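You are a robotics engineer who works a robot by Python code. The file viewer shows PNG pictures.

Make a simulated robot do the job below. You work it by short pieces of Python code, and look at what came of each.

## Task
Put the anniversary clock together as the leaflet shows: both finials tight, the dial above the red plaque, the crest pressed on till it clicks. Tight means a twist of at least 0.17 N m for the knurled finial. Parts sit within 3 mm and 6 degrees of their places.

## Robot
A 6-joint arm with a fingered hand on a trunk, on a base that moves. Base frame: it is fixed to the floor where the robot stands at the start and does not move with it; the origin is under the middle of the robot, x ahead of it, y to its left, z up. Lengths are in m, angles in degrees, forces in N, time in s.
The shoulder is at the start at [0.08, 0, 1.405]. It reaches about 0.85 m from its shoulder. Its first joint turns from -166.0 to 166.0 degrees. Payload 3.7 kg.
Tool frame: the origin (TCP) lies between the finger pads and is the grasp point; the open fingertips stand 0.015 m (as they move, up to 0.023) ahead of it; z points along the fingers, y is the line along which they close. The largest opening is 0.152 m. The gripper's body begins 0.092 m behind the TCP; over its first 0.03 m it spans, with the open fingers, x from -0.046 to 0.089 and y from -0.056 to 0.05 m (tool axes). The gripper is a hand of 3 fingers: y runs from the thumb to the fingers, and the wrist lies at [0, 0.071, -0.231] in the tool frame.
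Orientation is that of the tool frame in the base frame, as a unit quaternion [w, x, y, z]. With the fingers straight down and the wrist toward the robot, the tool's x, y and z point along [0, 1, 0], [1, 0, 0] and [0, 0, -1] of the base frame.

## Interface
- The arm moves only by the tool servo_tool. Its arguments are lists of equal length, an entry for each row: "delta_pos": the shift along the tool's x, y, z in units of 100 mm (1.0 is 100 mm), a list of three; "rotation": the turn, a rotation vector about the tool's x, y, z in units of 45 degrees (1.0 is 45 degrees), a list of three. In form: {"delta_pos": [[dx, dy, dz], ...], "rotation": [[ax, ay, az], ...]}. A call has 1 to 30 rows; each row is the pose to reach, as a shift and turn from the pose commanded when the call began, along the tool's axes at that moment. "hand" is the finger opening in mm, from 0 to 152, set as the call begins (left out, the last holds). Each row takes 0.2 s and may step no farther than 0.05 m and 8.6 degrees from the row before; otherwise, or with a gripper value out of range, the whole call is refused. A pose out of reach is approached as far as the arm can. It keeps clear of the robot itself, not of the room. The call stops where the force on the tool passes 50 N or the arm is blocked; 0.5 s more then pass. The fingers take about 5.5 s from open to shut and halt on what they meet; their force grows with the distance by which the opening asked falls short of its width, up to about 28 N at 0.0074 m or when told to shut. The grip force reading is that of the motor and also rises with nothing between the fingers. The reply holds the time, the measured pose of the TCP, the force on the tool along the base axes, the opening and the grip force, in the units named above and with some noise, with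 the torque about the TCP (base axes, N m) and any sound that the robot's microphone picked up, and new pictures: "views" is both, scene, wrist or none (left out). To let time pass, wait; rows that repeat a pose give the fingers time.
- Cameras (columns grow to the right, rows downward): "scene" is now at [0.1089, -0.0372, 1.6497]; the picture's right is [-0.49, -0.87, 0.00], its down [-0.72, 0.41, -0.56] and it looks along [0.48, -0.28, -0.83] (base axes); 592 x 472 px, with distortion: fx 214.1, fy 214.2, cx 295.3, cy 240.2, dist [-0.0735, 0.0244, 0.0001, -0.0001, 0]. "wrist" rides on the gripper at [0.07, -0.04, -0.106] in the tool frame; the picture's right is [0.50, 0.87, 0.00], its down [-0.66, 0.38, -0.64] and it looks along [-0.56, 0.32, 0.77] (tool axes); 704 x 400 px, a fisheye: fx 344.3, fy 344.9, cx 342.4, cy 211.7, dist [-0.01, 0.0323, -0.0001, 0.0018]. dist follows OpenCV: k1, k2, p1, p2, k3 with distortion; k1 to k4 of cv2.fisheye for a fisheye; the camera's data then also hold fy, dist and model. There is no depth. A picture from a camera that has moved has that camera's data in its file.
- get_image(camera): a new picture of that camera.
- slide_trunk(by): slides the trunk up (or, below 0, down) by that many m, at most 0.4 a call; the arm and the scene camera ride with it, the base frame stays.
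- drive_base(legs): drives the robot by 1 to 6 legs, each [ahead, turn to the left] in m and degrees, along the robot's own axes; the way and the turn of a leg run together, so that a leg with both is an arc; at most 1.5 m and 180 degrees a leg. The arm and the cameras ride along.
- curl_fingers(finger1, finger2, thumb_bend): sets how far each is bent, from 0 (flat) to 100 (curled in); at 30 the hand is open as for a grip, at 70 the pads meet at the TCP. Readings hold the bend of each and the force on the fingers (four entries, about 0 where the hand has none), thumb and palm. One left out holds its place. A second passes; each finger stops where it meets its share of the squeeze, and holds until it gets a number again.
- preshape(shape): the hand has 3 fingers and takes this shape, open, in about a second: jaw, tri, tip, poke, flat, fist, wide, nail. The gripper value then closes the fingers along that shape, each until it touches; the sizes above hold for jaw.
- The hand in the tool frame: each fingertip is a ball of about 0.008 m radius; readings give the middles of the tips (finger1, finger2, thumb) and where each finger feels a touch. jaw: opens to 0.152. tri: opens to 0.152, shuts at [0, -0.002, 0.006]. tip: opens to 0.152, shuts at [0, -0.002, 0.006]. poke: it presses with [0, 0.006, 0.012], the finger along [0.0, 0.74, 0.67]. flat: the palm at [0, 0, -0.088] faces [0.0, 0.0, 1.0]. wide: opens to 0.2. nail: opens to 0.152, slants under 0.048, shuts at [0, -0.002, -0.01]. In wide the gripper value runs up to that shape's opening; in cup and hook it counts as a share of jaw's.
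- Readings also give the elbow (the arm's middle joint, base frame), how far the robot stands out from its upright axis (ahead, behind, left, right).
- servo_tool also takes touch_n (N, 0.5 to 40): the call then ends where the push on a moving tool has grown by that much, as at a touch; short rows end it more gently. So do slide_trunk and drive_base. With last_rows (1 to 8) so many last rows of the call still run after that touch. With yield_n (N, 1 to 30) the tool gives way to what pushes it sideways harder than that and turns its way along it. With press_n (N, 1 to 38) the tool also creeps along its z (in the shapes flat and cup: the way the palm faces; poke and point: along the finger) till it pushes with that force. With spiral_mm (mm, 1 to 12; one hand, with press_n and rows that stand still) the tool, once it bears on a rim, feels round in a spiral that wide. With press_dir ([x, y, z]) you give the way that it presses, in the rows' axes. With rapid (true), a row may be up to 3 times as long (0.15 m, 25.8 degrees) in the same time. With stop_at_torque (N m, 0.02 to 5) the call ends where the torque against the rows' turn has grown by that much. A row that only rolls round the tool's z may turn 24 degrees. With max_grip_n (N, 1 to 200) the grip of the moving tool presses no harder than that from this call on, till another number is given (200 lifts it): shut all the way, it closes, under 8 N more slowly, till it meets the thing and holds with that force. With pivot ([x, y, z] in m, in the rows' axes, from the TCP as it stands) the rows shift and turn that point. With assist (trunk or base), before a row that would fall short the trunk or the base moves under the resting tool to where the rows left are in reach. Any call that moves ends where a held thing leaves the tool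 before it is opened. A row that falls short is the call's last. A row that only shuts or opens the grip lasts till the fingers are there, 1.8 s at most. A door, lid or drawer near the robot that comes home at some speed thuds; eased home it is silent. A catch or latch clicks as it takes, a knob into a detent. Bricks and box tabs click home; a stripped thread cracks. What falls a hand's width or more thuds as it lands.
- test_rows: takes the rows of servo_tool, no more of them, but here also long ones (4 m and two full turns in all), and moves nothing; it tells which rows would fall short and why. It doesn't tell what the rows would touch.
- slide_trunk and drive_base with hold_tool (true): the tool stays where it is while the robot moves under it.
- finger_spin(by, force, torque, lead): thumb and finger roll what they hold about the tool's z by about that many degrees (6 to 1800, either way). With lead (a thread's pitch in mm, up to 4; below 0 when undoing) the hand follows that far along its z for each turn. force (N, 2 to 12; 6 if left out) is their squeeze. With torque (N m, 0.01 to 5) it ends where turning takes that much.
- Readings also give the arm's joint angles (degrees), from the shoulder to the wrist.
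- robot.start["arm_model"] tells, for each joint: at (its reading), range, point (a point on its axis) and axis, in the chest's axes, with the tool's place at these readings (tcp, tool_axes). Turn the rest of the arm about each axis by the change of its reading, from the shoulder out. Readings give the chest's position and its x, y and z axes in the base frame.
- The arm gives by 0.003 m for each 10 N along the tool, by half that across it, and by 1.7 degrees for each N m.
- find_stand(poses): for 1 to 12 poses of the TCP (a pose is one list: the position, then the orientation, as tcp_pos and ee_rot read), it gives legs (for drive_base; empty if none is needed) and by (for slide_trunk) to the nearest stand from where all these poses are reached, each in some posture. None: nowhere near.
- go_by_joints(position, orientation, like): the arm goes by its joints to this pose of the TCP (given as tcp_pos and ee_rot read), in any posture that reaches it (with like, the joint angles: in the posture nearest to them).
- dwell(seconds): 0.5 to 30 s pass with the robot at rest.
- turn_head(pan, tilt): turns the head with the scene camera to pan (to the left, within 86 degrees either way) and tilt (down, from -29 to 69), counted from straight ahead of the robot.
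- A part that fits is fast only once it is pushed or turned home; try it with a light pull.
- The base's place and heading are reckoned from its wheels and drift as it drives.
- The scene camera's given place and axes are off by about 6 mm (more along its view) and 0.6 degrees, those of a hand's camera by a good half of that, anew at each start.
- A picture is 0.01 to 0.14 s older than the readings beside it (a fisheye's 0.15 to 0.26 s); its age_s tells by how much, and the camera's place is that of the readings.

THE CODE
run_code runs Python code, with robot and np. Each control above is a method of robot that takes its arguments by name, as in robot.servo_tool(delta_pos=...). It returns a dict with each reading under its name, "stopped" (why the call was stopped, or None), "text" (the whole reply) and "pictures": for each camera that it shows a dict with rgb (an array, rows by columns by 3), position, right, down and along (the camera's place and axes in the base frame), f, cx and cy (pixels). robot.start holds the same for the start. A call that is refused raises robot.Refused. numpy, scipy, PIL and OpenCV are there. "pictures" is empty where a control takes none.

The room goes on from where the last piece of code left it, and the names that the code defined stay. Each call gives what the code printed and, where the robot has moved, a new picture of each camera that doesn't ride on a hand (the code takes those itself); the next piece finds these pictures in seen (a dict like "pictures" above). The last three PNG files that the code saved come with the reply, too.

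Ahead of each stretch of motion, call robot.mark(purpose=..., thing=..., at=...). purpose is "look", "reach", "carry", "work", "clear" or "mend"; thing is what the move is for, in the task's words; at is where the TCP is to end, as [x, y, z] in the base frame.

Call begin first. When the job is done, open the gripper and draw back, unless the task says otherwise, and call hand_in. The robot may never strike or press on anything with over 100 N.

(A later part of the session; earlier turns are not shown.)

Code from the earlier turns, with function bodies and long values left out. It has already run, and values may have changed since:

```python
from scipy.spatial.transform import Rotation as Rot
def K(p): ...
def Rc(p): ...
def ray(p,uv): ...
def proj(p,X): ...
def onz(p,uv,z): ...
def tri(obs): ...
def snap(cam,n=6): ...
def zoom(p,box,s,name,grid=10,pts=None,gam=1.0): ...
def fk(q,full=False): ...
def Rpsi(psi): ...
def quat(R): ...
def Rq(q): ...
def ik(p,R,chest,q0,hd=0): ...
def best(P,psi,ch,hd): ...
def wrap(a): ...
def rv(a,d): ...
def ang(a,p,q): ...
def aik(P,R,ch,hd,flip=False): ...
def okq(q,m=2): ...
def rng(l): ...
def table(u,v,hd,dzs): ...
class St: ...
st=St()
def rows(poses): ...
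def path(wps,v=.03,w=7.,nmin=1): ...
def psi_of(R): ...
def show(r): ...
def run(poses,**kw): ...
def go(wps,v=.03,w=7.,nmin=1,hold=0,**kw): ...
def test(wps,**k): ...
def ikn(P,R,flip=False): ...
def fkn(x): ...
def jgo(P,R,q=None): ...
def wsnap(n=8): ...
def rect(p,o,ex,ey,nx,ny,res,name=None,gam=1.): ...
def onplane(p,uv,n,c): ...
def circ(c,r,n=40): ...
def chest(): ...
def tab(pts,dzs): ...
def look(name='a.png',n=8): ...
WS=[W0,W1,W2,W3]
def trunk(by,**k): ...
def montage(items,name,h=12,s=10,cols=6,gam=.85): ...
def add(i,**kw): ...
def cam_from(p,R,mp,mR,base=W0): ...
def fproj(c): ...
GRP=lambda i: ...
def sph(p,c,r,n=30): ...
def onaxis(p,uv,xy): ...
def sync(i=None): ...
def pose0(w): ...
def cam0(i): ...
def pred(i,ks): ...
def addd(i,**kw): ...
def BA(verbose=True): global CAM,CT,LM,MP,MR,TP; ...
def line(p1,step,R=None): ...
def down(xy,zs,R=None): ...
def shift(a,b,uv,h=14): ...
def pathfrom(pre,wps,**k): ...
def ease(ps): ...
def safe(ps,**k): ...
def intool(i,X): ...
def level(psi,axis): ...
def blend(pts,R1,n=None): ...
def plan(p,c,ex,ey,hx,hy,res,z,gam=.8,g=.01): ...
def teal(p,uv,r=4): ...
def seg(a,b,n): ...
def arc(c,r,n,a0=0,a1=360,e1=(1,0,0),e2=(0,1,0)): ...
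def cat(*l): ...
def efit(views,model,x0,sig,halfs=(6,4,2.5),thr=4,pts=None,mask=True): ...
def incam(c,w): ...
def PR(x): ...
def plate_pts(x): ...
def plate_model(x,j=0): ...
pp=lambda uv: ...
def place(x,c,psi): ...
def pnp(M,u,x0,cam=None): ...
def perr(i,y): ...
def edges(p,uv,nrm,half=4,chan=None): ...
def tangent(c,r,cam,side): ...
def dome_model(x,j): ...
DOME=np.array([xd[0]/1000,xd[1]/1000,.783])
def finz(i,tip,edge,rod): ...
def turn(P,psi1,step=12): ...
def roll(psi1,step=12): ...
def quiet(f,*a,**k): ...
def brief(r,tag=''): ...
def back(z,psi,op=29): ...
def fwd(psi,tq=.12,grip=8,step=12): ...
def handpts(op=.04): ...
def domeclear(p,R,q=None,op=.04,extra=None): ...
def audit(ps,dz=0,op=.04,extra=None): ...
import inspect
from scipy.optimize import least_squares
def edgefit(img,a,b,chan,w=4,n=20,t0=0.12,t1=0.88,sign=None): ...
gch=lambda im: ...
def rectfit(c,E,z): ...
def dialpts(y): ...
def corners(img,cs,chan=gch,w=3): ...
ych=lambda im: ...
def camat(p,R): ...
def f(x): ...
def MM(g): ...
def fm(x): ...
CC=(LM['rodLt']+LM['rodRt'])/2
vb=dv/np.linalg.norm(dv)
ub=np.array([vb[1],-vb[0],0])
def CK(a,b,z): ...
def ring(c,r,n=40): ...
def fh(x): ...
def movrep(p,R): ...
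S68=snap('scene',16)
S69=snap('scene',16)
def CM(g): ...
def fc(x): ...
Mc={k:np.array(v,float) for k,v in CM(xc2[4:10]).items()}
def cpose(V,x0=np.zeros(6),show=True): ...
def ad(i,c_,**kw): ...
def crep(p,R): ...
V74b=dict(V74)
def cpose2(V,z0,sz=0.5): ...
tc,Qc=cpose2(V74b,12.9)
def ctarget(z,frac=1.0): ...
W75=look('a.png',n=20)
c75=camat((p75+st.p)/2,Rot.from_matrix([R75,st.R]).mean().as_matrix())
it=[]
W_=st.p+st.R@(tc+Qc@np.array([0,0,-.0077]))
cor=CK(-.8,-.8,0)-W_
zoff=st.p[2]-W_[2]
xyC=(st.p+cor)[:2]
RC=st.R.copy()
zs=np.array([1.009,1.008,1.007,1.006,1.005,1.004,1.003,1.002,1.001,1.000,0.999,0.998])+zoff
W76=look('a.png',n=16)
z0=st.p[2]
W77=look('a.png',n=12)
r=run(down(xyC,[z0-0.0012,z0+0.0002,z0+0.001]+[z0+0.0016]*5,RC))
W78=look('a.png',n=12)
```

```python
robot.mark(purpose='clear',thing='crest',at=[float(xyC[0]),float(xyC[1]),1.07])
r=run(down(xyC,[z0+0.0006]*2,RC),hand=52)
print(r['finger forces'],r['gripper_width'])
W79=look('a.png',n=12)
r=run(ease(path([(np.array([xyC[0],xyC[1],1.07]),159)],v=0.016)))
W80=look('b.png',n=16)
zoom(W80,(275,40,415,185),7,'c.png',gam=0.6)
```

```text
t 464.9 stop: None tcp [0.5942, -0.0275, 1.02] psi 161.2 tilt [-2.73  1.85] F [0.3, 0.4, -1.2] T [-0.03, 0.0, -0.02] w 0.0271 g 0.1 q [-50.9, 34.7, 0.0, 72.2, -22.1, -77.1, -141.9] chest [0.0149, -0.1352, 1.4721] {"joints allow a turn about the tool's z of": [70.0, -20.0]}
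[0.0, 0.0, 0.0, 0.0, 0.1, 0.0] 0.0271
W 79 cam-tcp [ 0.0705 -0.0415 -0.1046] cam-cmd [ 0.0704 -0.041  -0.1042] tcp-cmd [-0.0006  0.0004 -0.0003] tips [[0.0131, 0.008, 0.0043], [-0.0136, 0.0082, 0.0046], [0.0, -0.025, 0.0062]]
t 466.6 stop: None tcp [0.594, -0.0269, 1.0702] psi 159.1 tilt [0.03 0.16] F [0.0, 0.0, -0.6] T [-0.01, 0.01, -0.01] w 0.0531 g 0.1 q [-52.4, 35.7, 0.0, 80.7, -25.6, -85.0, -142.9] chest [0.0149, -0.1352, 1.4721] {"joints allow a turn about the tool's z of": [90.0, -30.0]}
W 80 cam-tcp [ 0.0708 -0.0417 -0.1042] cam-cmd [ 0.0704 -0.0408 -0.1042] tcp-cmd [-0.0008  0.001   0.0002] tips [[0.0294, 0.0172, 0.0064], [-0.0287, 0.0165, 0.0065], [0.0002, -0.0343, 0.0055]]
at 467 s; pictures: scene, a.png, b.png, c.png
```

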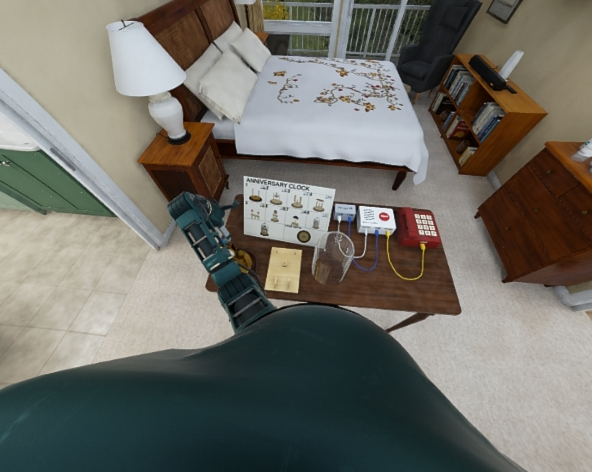

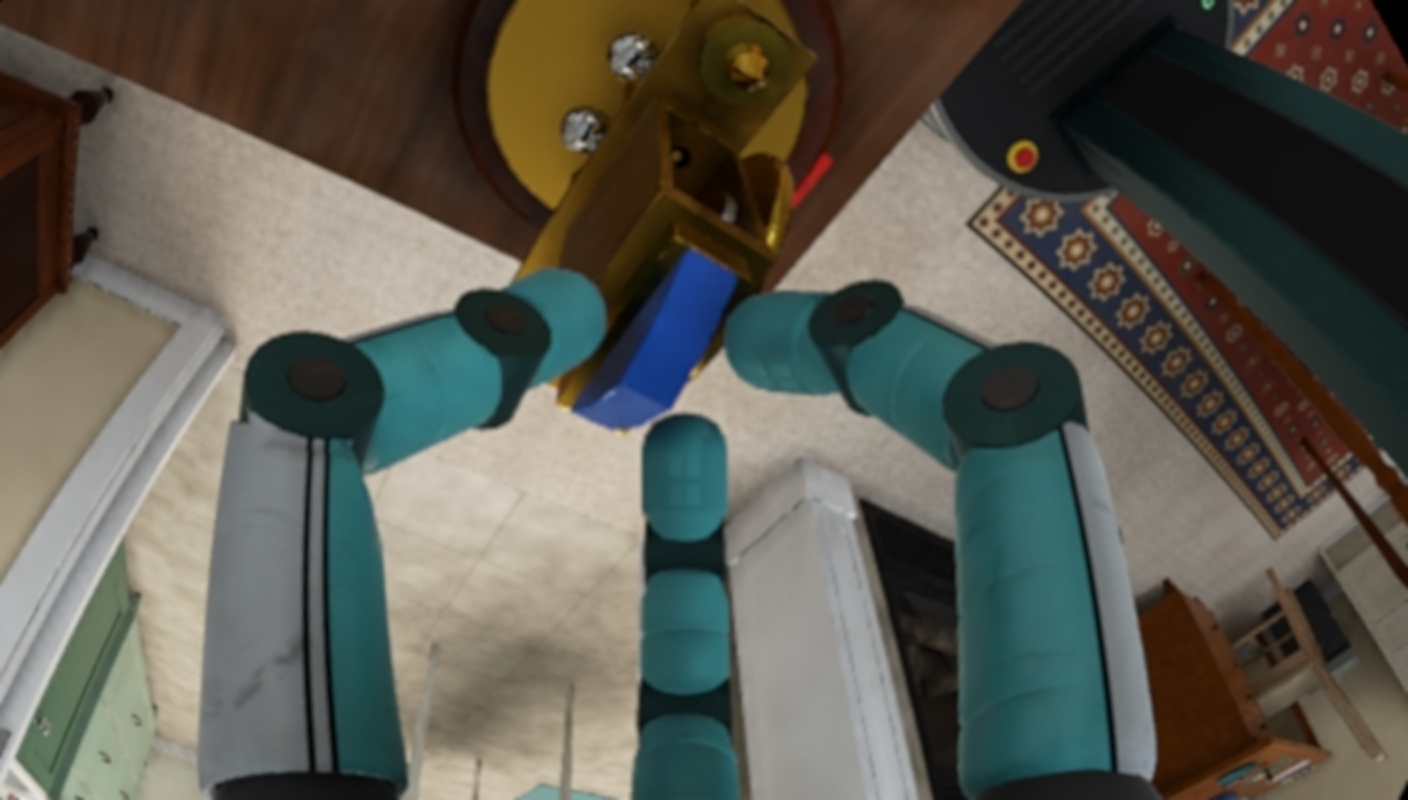

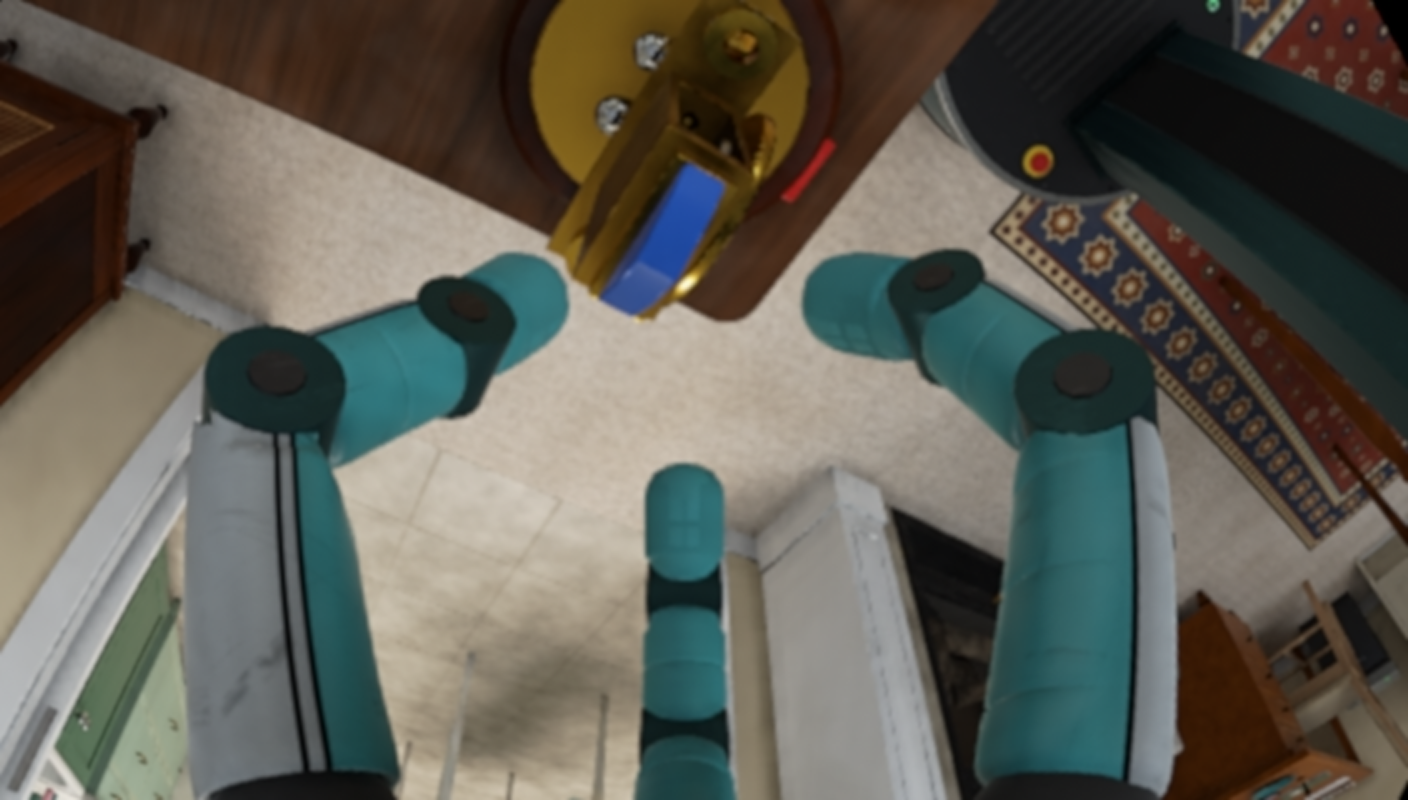

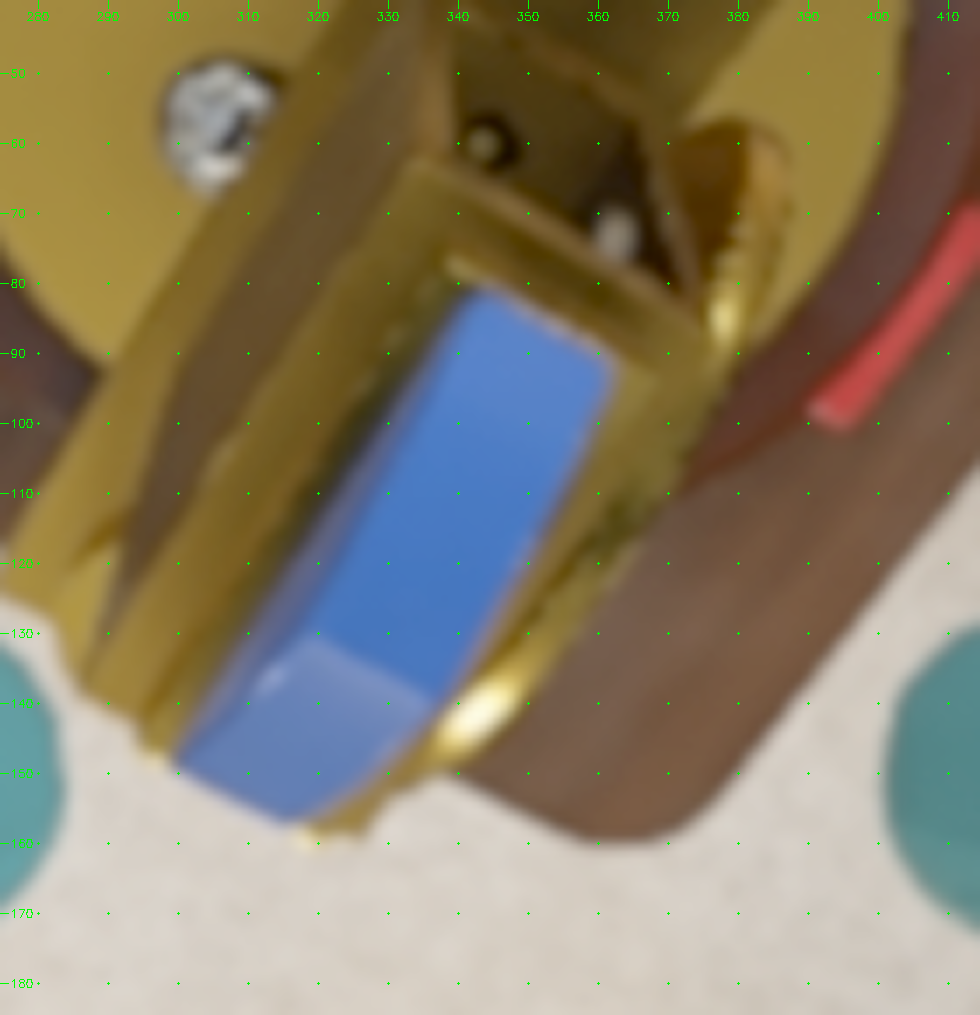

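```python
p80,R80=pose0(W80);c80=camat(p80,R80)
Um=dict(A=(334,62),B=(376.5,86.5),C=(326.5,160),D=(285,139))
Uc=dict(f1=(338.3,77),g1=(343.3,80),g2=(363,91.5),f2=(368.3,94.5),g3=(315.5,157.8),g4=(298.3,149.3),f4=(293.3,146.8),r1=(318.5,130),r2=(338,140))
Mt=dict(A=(13.9,-27,0),B=(-13.9,-27,0),C=(-13.9,27,0),D=(13.9,27,0))
def fit4(M,U,x0):
    def f(x):
        Rm=Rot.from_euler('z',x[3],degrees=True).as_matrix()
        return np.concatenate([proj(c80,(x[:3]+Rm@np.array(M[k]))/1000)-U[k] for k in U])
    s_=least_squares(f,x0);X=s_.x[:3]/1000
    print(round((X-CC)@ub*1000,1),round((X-CC)@vb*1000,1),s_.x[2:].round(1),s_.fun.round(1));return s_.x
fit4(Mt,Um,[603,-29,1000,-23]);fit4(Mc,Uc,[603,-29,1008,157])
S80=snap('scene',16)
for nm,S in (('a.png',S69),('b.png',S68),('c.png',S80)):
    uv=proj(S,np.array([DOME[0],DOME[1],0.95]));u0,v0=int(uv[0]),int(uv[1])
    zoom(S,(u0-40,v0-55,u0+45,v0+40),11,nm,gam=1.3,pts=[proj(S,np.array([DOME[0],DOME[1],1.07]))-(1.5,-.9)]+[proj(S,X)-(1.5,-.9) for X in ring(np.array([DOME[0],DOME[1],.782]),.0735,24)])
```

```text
-1.1 -0.8 [997.4 -22.4] [-1.1 -0.6  0.8  1.1 -0.1 -0.4  0.5 -0.1]
-2.0 0.6 [1004.  157.] [-0.  -0.1  0.   0.1  0.1  0.4 -0.1  0.2  1.   0.6 -0.2 -0.4 -0.1 -0.2 -1.  -0.9  0.3  0.4]
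at 467 s; pictures: a.png, b.png, c.png
```

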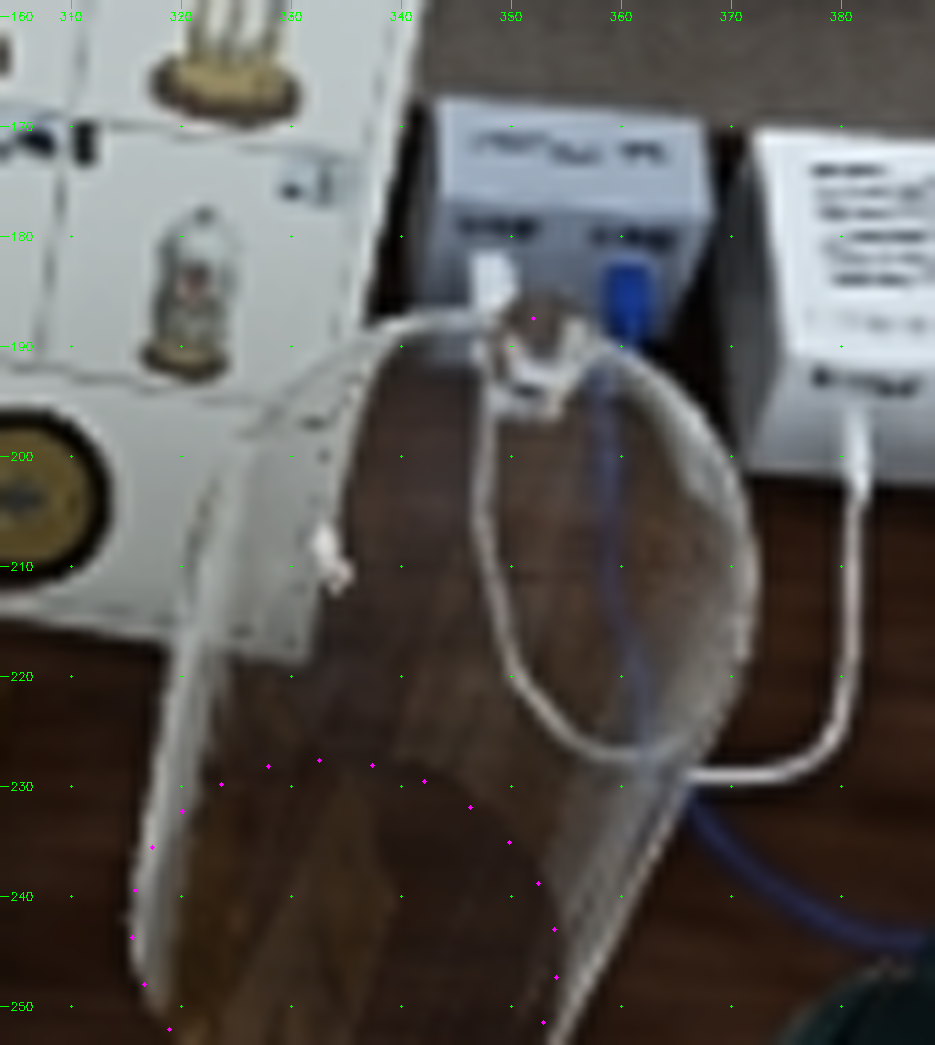

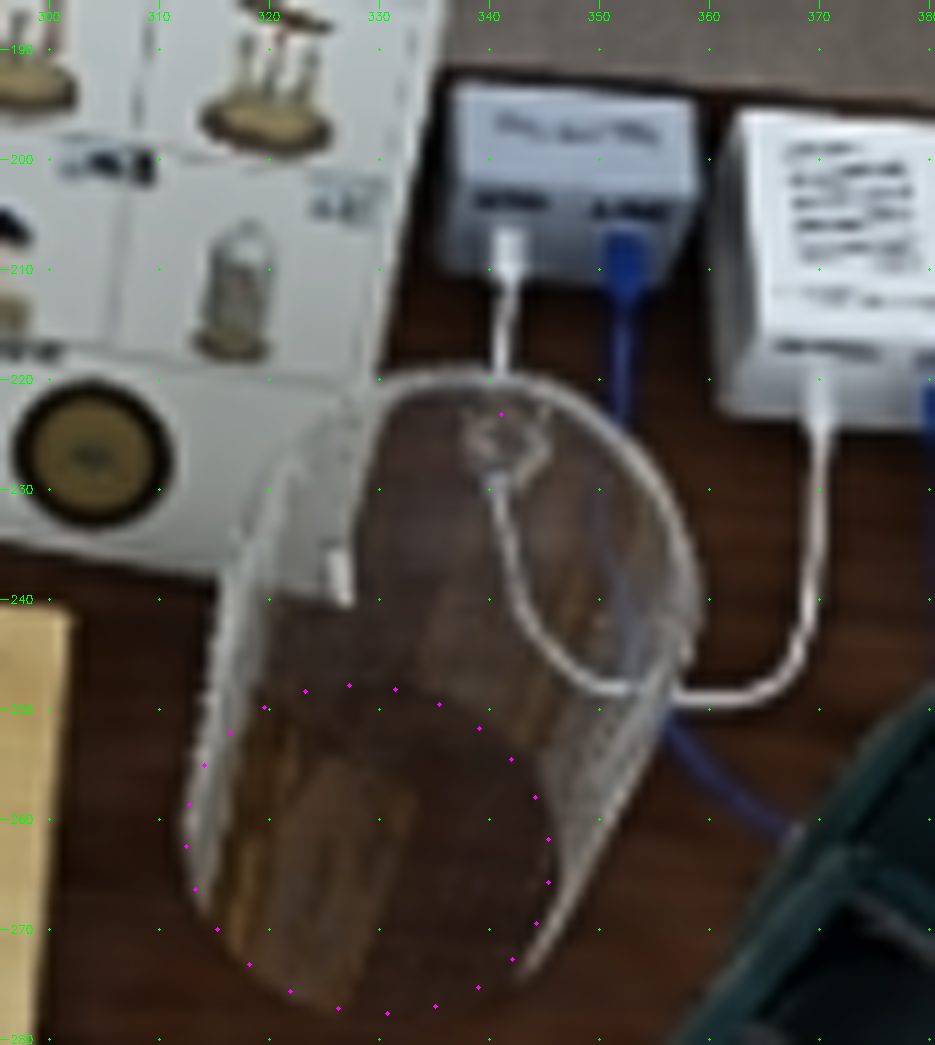

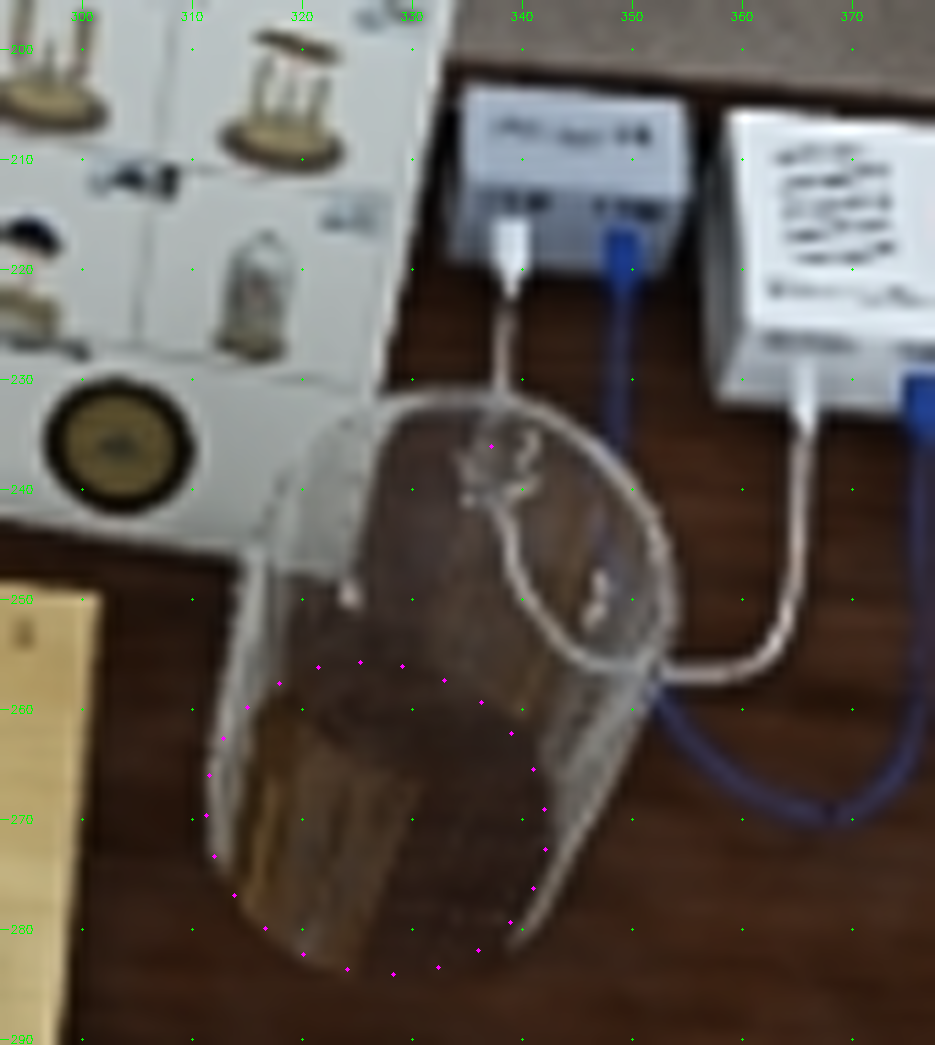

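```python
bias=np.array((1.5,-.9))
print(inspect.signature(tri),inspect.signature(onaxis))
obs=[(S69,np.array((352.5,189.7))+bias),(S68,np.array((341.7,225.3))+bias),(S80,np.array((338,237.3))+bias)]
try: print(tri(obs))
except Exception as e: print(e)
for S,uv in obs:
    print([ (z,onz(S,uv,z)[:2].round(4)) for z in (1.055,1.06,1.065)], np.linalg.norm(S['position']-np.array([DOME[0],DOME[1],1.06])))
# views with the clock base seen at a low angle
for i,W in enumerate(WS):
    try: c_=CAM[i] if i in CAM else cam0(i)
    except Exception: continue
    X=CK(0,0,.813);d=X-c_['position']
    if d@c_['along']<0.2*np.linalg.norm(d): continue
    uv=proj(c_,X)
    if 20<uv[0]<684 and 0<uv[1]<400: print(i,uv.round(0),round(np.linalg.norm(d),3),round(np.degrees(np.arcsin(-d[2]/np.linalg.norm(d)))),end=' | ')
zoom(S69,(180,190,260,270),12,'a.png',gam=0.6)
```

```text
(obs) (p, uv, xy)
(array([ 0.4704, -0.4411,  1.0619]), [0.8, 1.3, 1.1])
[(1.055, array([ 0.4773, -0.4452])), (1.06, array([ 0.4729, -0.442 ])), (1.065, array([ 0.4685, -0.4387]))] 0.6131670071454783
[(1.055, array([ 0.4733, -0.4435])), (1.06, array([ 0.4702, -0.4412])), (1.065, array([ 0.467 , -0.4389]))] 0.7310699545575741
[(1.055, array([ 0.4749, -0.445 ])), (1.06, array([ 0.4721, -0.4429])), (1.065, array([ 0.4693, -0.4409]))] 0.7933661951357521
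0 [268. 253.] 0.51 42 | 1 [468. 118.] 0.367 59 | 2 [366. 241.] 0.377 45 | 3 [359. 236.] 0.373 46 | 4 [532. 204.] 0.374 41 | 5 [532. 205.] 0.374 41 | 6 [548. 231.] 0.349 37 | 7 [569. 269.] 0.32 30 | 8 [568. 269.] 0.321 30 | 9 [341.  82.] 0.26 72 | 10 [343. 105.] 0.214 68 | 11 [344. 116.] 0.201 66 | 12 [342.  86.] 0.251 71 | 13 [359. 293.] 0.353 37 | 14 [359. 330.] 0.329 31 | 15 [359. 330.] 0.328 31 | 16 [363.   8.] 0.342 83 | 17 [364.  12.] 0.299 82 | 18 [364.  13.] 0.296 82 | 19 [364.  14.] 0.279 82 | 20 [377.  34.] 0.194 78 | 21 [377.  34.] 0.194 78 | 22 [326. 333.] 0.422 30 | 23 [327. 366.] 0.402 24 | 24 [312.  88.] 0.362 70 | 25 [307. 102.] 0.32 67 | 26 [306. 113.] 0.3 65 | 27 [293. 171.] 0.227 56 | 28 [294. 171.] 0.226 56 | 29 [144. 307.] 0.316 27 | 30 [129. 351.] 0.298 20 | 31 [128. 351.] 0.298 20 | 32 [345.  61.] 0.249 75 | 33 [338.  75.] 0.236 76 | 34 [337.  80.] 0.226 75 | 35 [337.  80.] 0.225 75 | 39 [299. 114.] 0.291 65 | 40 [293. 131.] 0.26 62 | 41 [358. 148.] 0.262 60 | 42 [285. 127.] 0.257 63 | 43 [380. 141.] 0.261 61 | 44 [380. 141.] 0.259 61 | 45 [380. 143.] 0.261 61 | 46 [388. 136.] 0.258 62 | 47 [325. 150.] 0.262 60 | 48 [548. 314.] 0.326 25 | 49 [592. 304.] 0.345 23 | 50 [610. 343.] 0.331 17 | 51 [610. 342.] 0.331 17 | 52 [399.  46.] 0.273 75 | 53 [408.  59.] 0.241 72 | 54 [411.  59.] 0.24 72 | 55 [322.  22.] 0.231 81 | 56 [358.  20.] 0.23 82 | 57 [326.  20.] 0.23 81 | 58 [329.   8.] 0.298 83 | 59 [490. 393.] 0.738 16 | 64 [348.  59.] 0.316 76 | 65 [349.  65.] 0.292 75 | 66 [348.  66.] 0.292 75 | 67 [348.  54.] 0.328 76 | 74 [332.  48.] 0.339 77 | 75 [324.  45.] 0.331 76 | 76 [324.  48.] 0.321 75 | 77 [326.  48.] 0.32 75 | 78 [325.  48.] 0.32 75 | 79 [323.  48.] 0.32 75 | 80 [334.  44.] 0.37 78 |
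at 467 s; pictures: a.png
```

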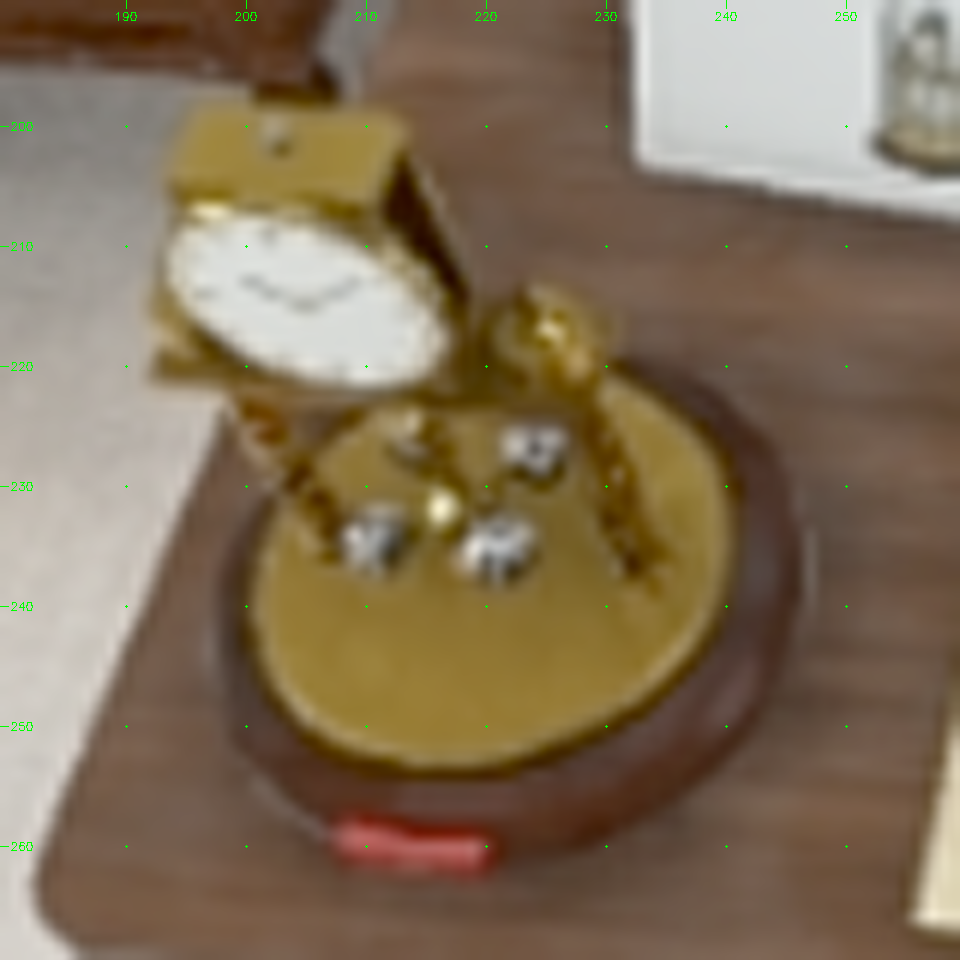

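```python
zoom(WS[7],(445,190,695,345),5,'a.png',gam=0.55)
zoom(WS[49],(475,215,704,385),5,'b.png',gam=0.55)
zoom(WS[27],(140,20,450,300),4,'c.png',gam=0.55)
```

```text
at 467 s; pictures: a.png, b.png, c.png
```

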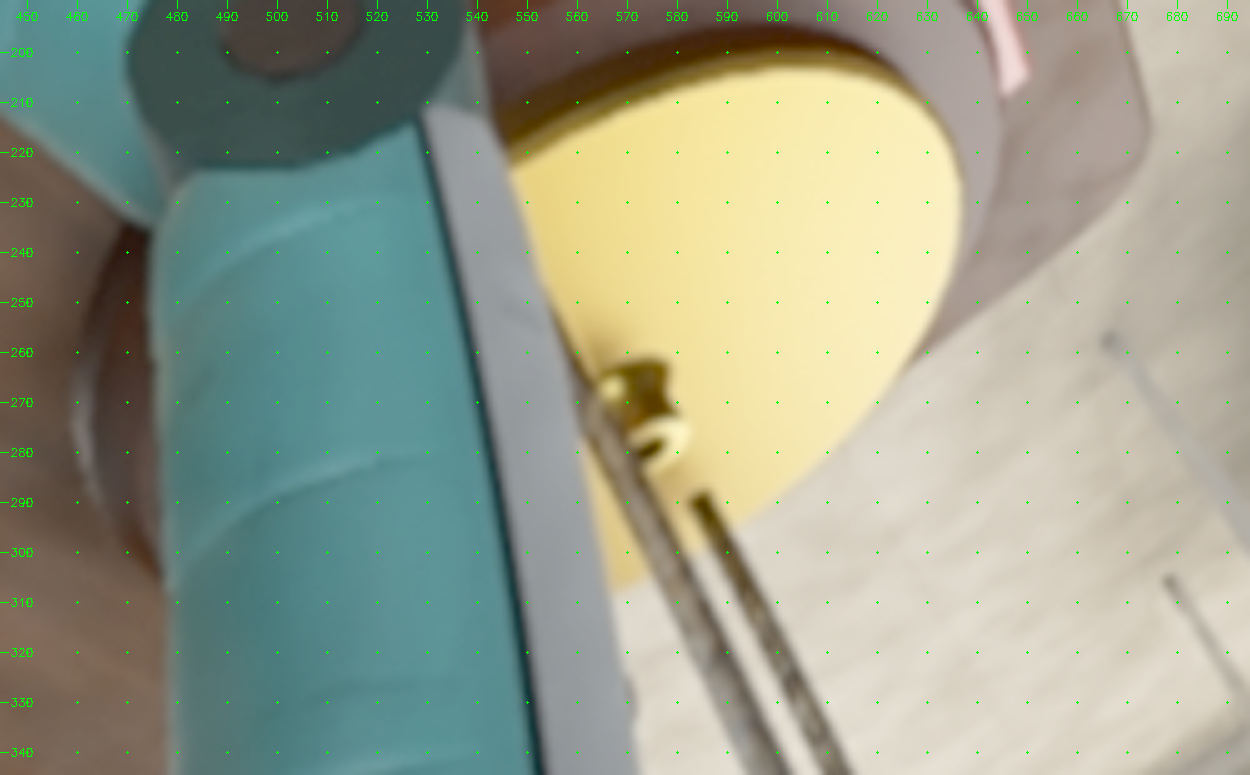

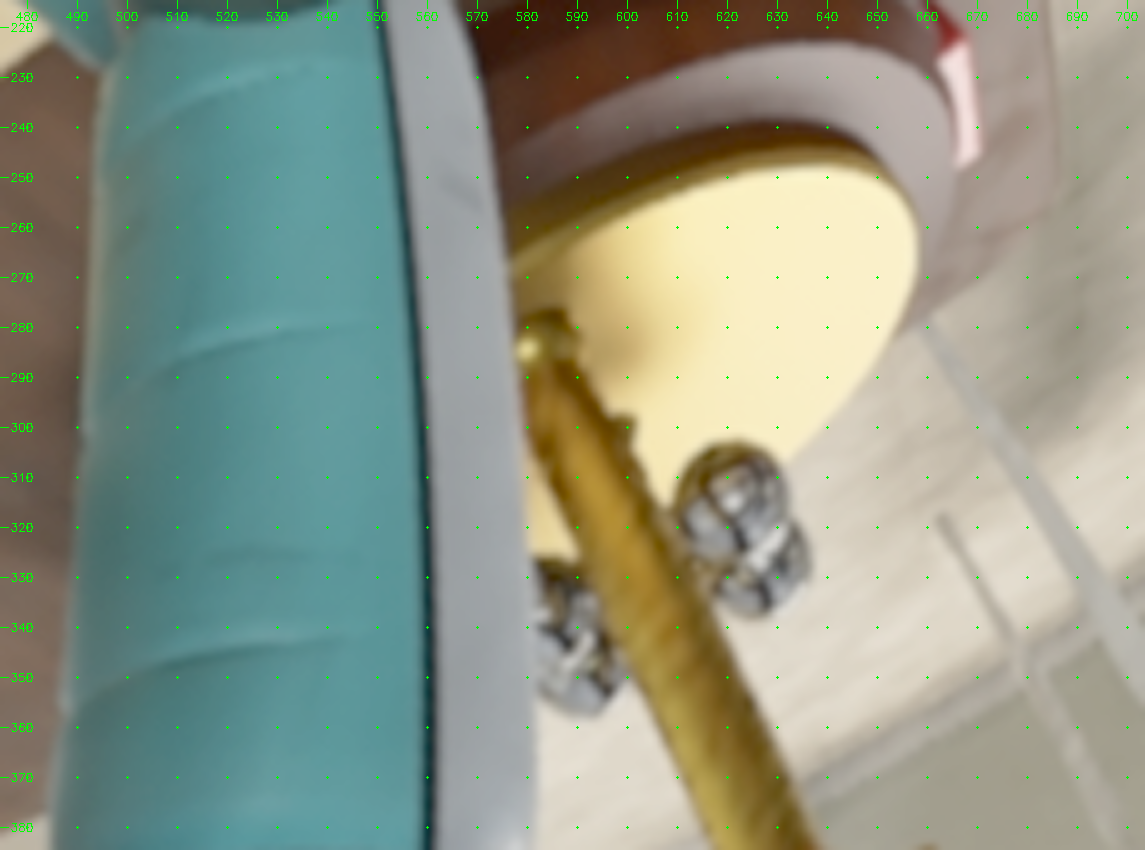

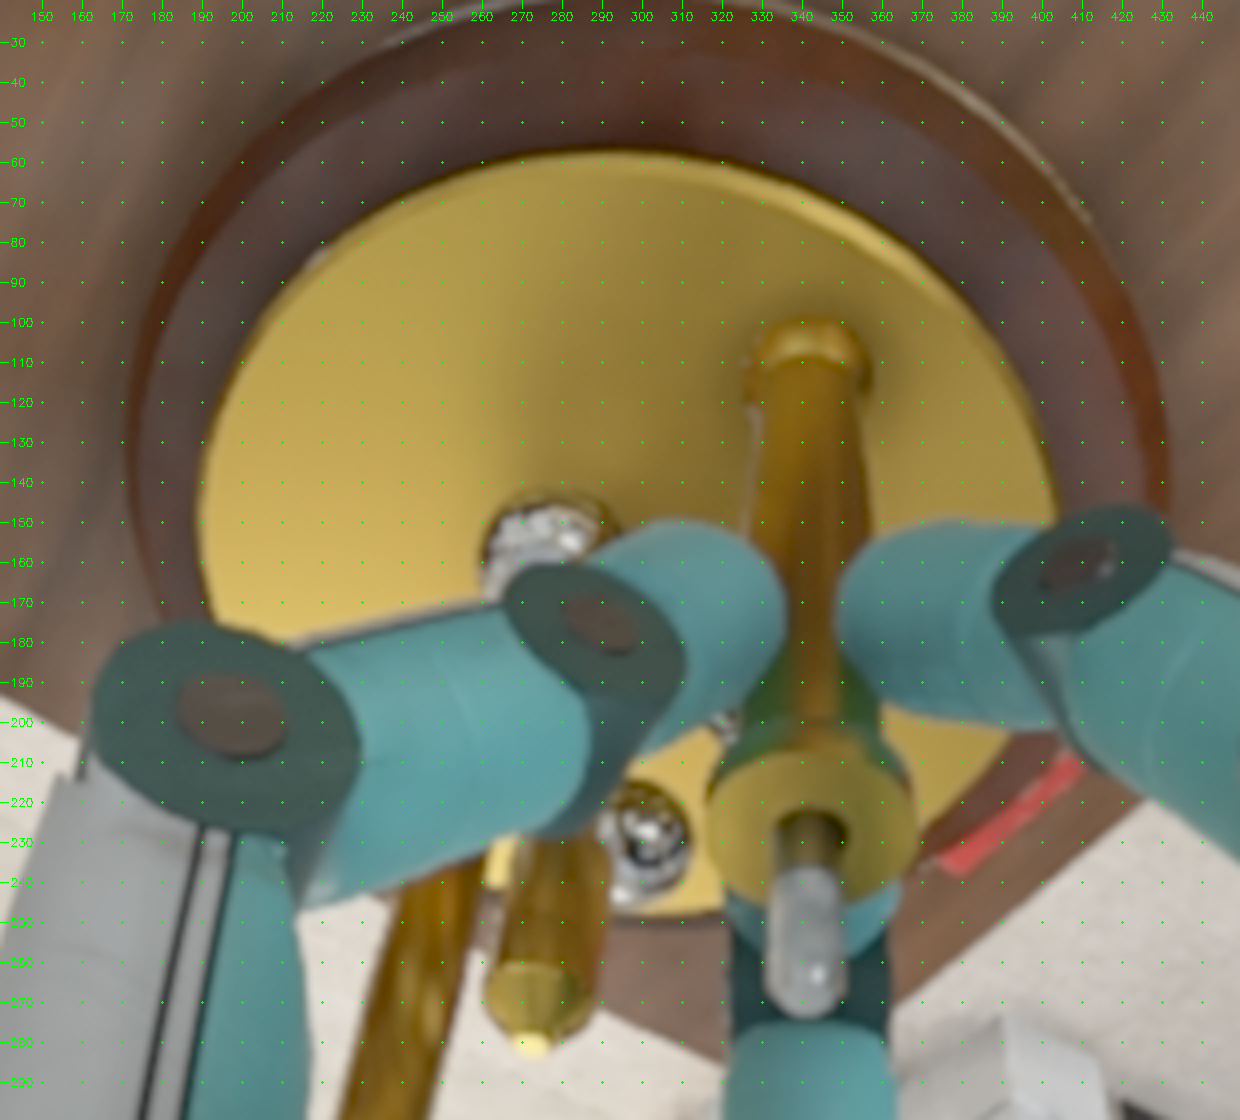

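```python
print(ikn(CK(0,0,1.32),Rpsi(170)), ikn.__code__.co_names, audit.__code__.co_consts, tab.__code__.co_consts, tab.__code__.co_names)
print(st.r['joint angles'],ikn(st.p,st.R),st.r['chest position'],st.r['trunk travel left (down, up)'])
```

```text
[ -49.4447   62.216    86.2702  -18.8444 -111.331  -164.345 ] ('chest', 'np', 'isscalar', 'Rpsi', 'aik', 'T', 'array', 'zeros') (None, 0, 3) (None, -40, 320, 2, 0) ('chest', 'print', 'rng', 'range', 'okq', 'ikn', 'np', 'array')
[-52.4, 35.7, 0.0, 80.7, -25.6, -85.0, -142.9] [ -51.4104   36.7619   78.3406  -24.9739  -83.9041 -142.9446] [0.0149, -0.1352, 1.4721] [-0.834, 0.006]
at 467 s; pictures: none, as the robot has not moved
```

```python
def best(xy,z,off=np.zeros(2),lim6=-167):
    b=None
    for ps_ in range(60,190,2):
        q=ikn(np.array([xy[0]+off[0],xy[1]+off[1],z]),Rpsi(ps_))
        if q is None or np.any(np.isnan(q)) or q[5]<lim6 or q[5]>0 or q[2]<8: continue
        if b is None or q[4]>b[1][4]: b=(ps_,q)
    return b
def zmax(xy,off=np.zeros(2)):
    lo,hi=1.05,1.45
    for _ in range(8):
        m=(lo+hi)/2;b=best(xy,m,off)
        if b is not None and b[1][4]>=-112.5: lo=m
        else: hi=m
    return round(lo,3),best(xy,lo,off)[0]
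KN=np.array([0.471,-0.441,1.061])
hb=np.array([np.cos(np.radians(-30.7)),np.sin(np.radians(-30.7))])
for xy in [KN[:2],(.52,-.37),(.57,-.3),(.6,-.25),(.62,-.2),(.64,-.2),(.63,-.16),(.65,-.16),(.63,-.12),(.62,-.08),CC[:2]]:
    dl=(LM['leafBL'][:2]-xy)@np.array([.882,-.472])
    print(np.round(xy,3),'d clock',round(np.linalg.norm(CC[:2]-xy),3),'leaf',round(dl,3),zmax(xy),zmax(xy,hb*0.06),zmax(xy,hb*0.12))
```

```text
[ 0.471 -0.441] d clock 0.432 leaf 0.105 (1.223, 124) (1.32, 124) (1.448, 86)
[ 0.52 -0.37] d clock 0.351 leaf 0.095 (1.233, 134) (1.341, 132) (1.448, 100)
[ 0.57 -0.3 ] d clock 0.273 leaf 0.084 (1.266, 142) (1.448, 142) (1.448, 132)
[ 0.6  -0.25] d clock 0.221 leaf 0.081 (1.3, 148) (1.448, 98) (1.43, 154)
[ 0.62 -0.2 ] d clock 0.172 leaf 0.087 (1.336, 154) (1.448, 114) (1.392, 158)
[ 0.64 -0.2 ] d clock 0.175 leaf 0.069 (1.448, 154) (1.448, 134) (1.258, 160)
[ 0.63 -0.16] d clock 0.134 leaf 0.097 (1.366, 158) (1.448, 124) (1.37, 162)
Traceback (most recent call last):
  File "code142", line 19, in <module>
    print(np.round(xy,3),'d clock',round(np.linalg.norm(CC[:2]-xy),3),'leaf',round(dl,3),zmax(xy),zmax(xy,hb*0.06),zmax(xy,hb*0.12))
                                                                                                                   ~~~~^^^^^^^^^^^^
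  File "code142", line 14, in zmax
    return round(lo,3),best(xy,lo,off)[0]
                       ~~~~~~~~~~~~~~~^^^
TypeError: 'NoneType' object is not subscriptable
at 467 s; pictures: none, as the robot has not moved
```

```python
robot.mark(purpose='reach',thing='glass dome',at=[0.471,-0.441,1.064])
wq=[(np.array([.575,-.14,1.10]),148),(np.array([.53,-.3,1.12]),133),(np.array([KN[0],KN[1],1.12]),120)]
ps=ease(path(wq,v=0.034));print(len(ps))
r=safe(ps)
W81=look('a.png',n=20); S81=snap('scene',16)
zoom(W81,(290,70,400,180),9,'b.png',gam=0.8)
zoom(S81,(200,222,265,295),13,'c.png',gam=0.8)
```

```text
16
t 469.9 stop: None tcp [0.4697, -0.4407, 1.121] psi 119.9 tilt [-0.08 -0.14] F [0.6, -0.2, 0.9] T [-0.05, 0.0, 0.0] w 0.0531 g 0.0 q [-1.0, 29.0, 0.0, 106.0, -19.0, -98.4, -159.1] chest [0.0148, -0.1351, 1.4721] {"joints allow a turn about the tool's z of": [50.0, -10.0]}
W 81 cam-tcp [ 0.0703 -0.0412 -0.1045] cam-cmd [ 0.0711 -0.04   -0.1057] tcp-cmd [-0.0013  0.0003  0.001 ] tips [[0.0294, 0.0172, 0.0064], [-0.0287, 0.0165, 0.0065], [0.0002, -0.0343, 0.0055]]
at 470 s; pictures: scene, a.png, b.png, c.png
```

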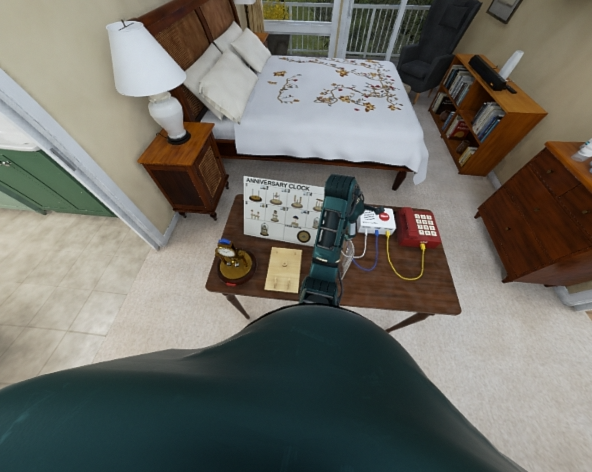

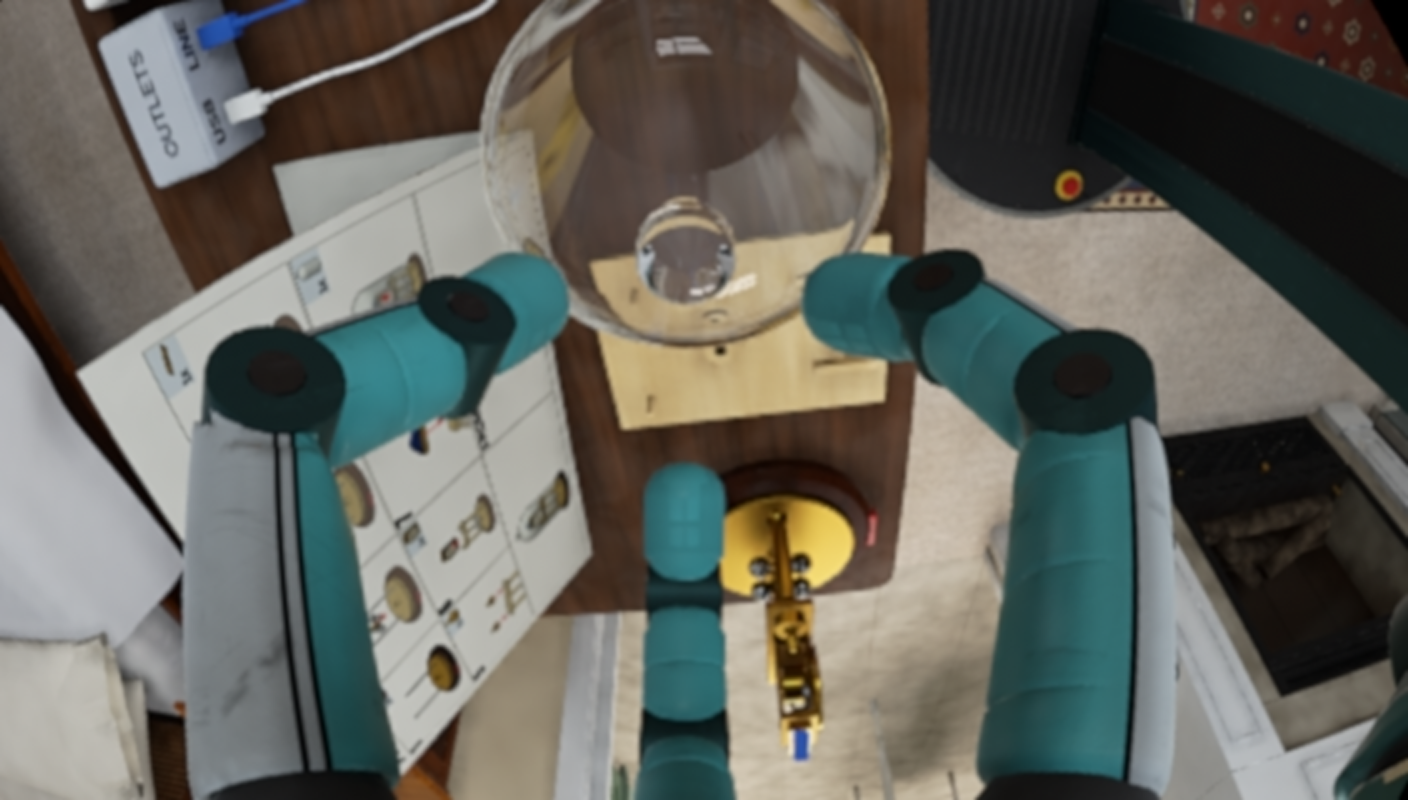

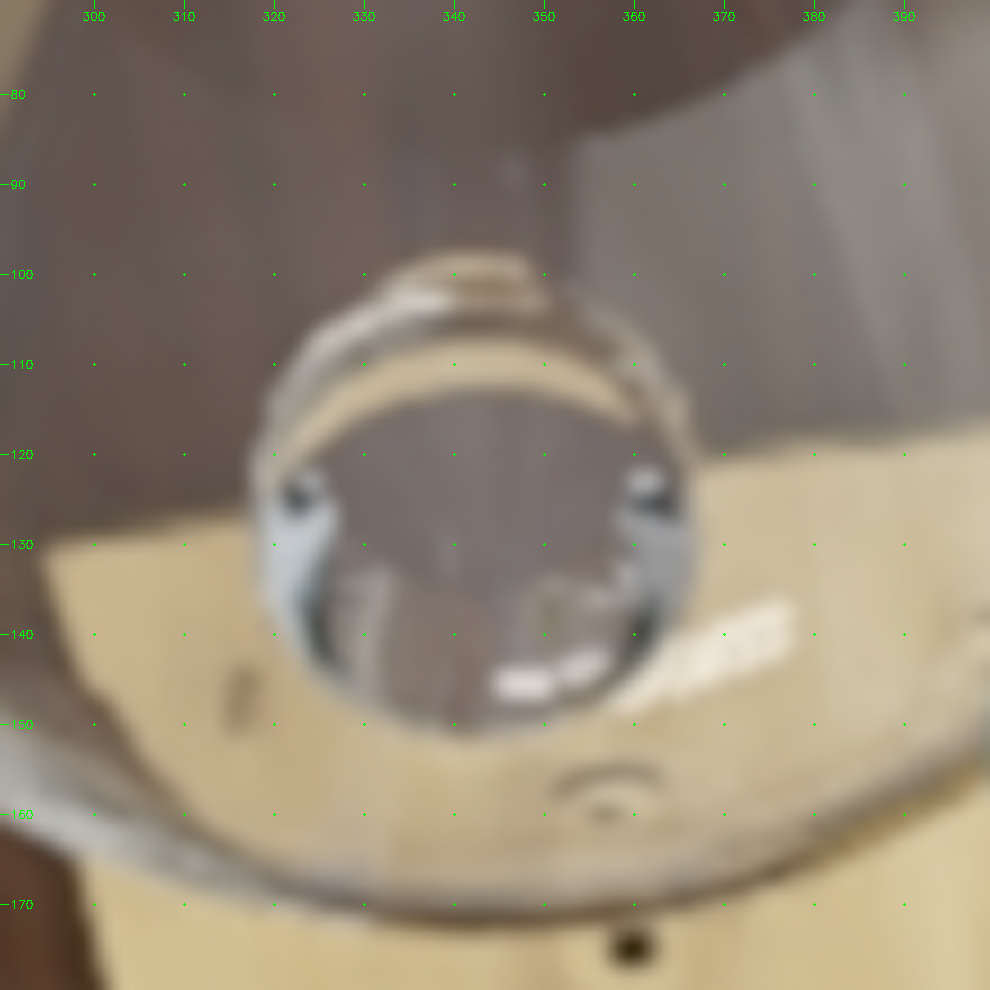

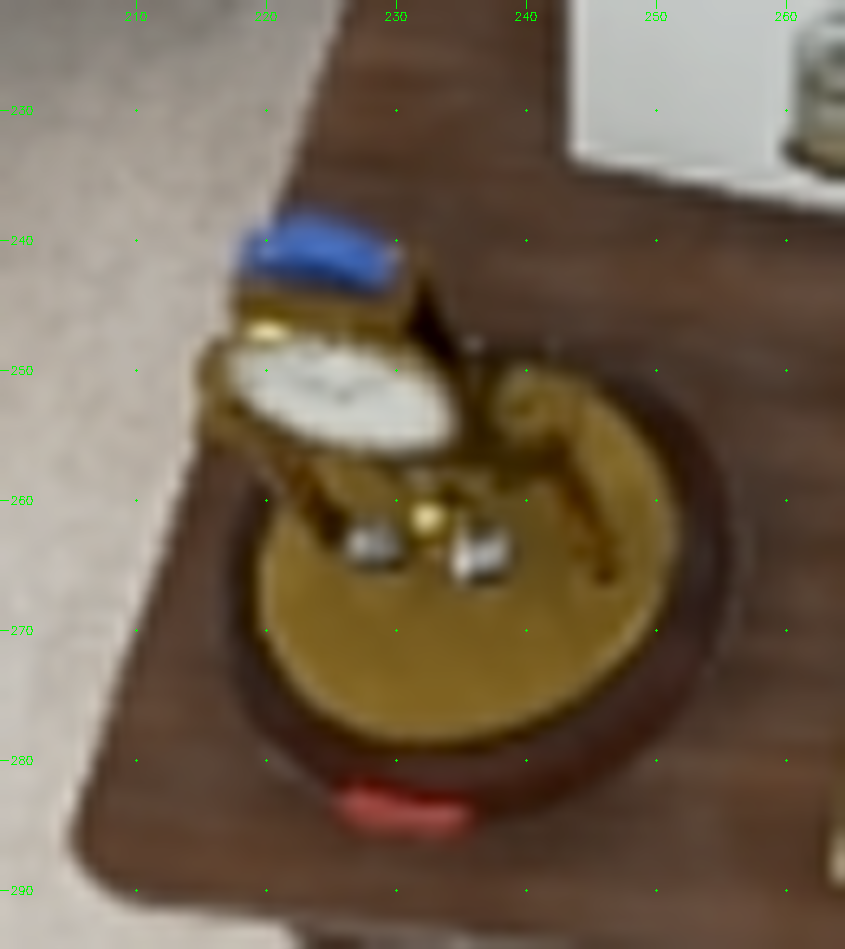

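```python
p81,R81=pose0(W81);c81=camat(p81,R81)
for z in (1.055,1.06,1.065):
    K=onz(c81,(342.3,126.5),z);print(z,K,np.linalg.norm(K-c81['position'])*np.sin(25.2/344.5))
zoom(W81,(230,0,455,180),6,'a.png',gam=0.8,pts=[proj(c81,X) for X in ring(np.array([KN[0],KN[1],.782]),.074,48)])
it=[(k,W81,proj(c81,LM[k])) for k in 'trayBL trayFL leafBL hold pb2 pb3'.split()]
montage(it,'b.png',h=10,s=11,cols=6)
zoom(W81,(350,225,450,390),7,'c.png',gam=0.7,pts=[proj(c81,CK(v[0]-.8,v[1]-.8,1.0075+v[2]/1000)) for k,v in Mc.items()]+[proj(c81,LM[k]) for k in('mA','mB')])
```

```text
1.055 [ 0.4702 -0.4394  1.055 ] 0.013892811553412114
Traceback (most recent call last):
  File "code144", line 3, in <module>
    K=onz(c81,(342.3,126.5),z);print(z,K,np.linalg.norm(K-c81['position'])*np.sin(25.2/344.5))
  File "code2", line 25, in onz
    d=ray(p,uv); o=np.array(p['position'])
  File "code2", line 9, in ray
    if p['model']=='fisheye': n=cv2.fisheye.undistortPoints(uv,K(p),np.array(p['dist'],float))
                                                               ~^^^
TypeError: 'numpy.ndarray' object is not callable
at 470 s; pictures: none, as the robot has not moved
```

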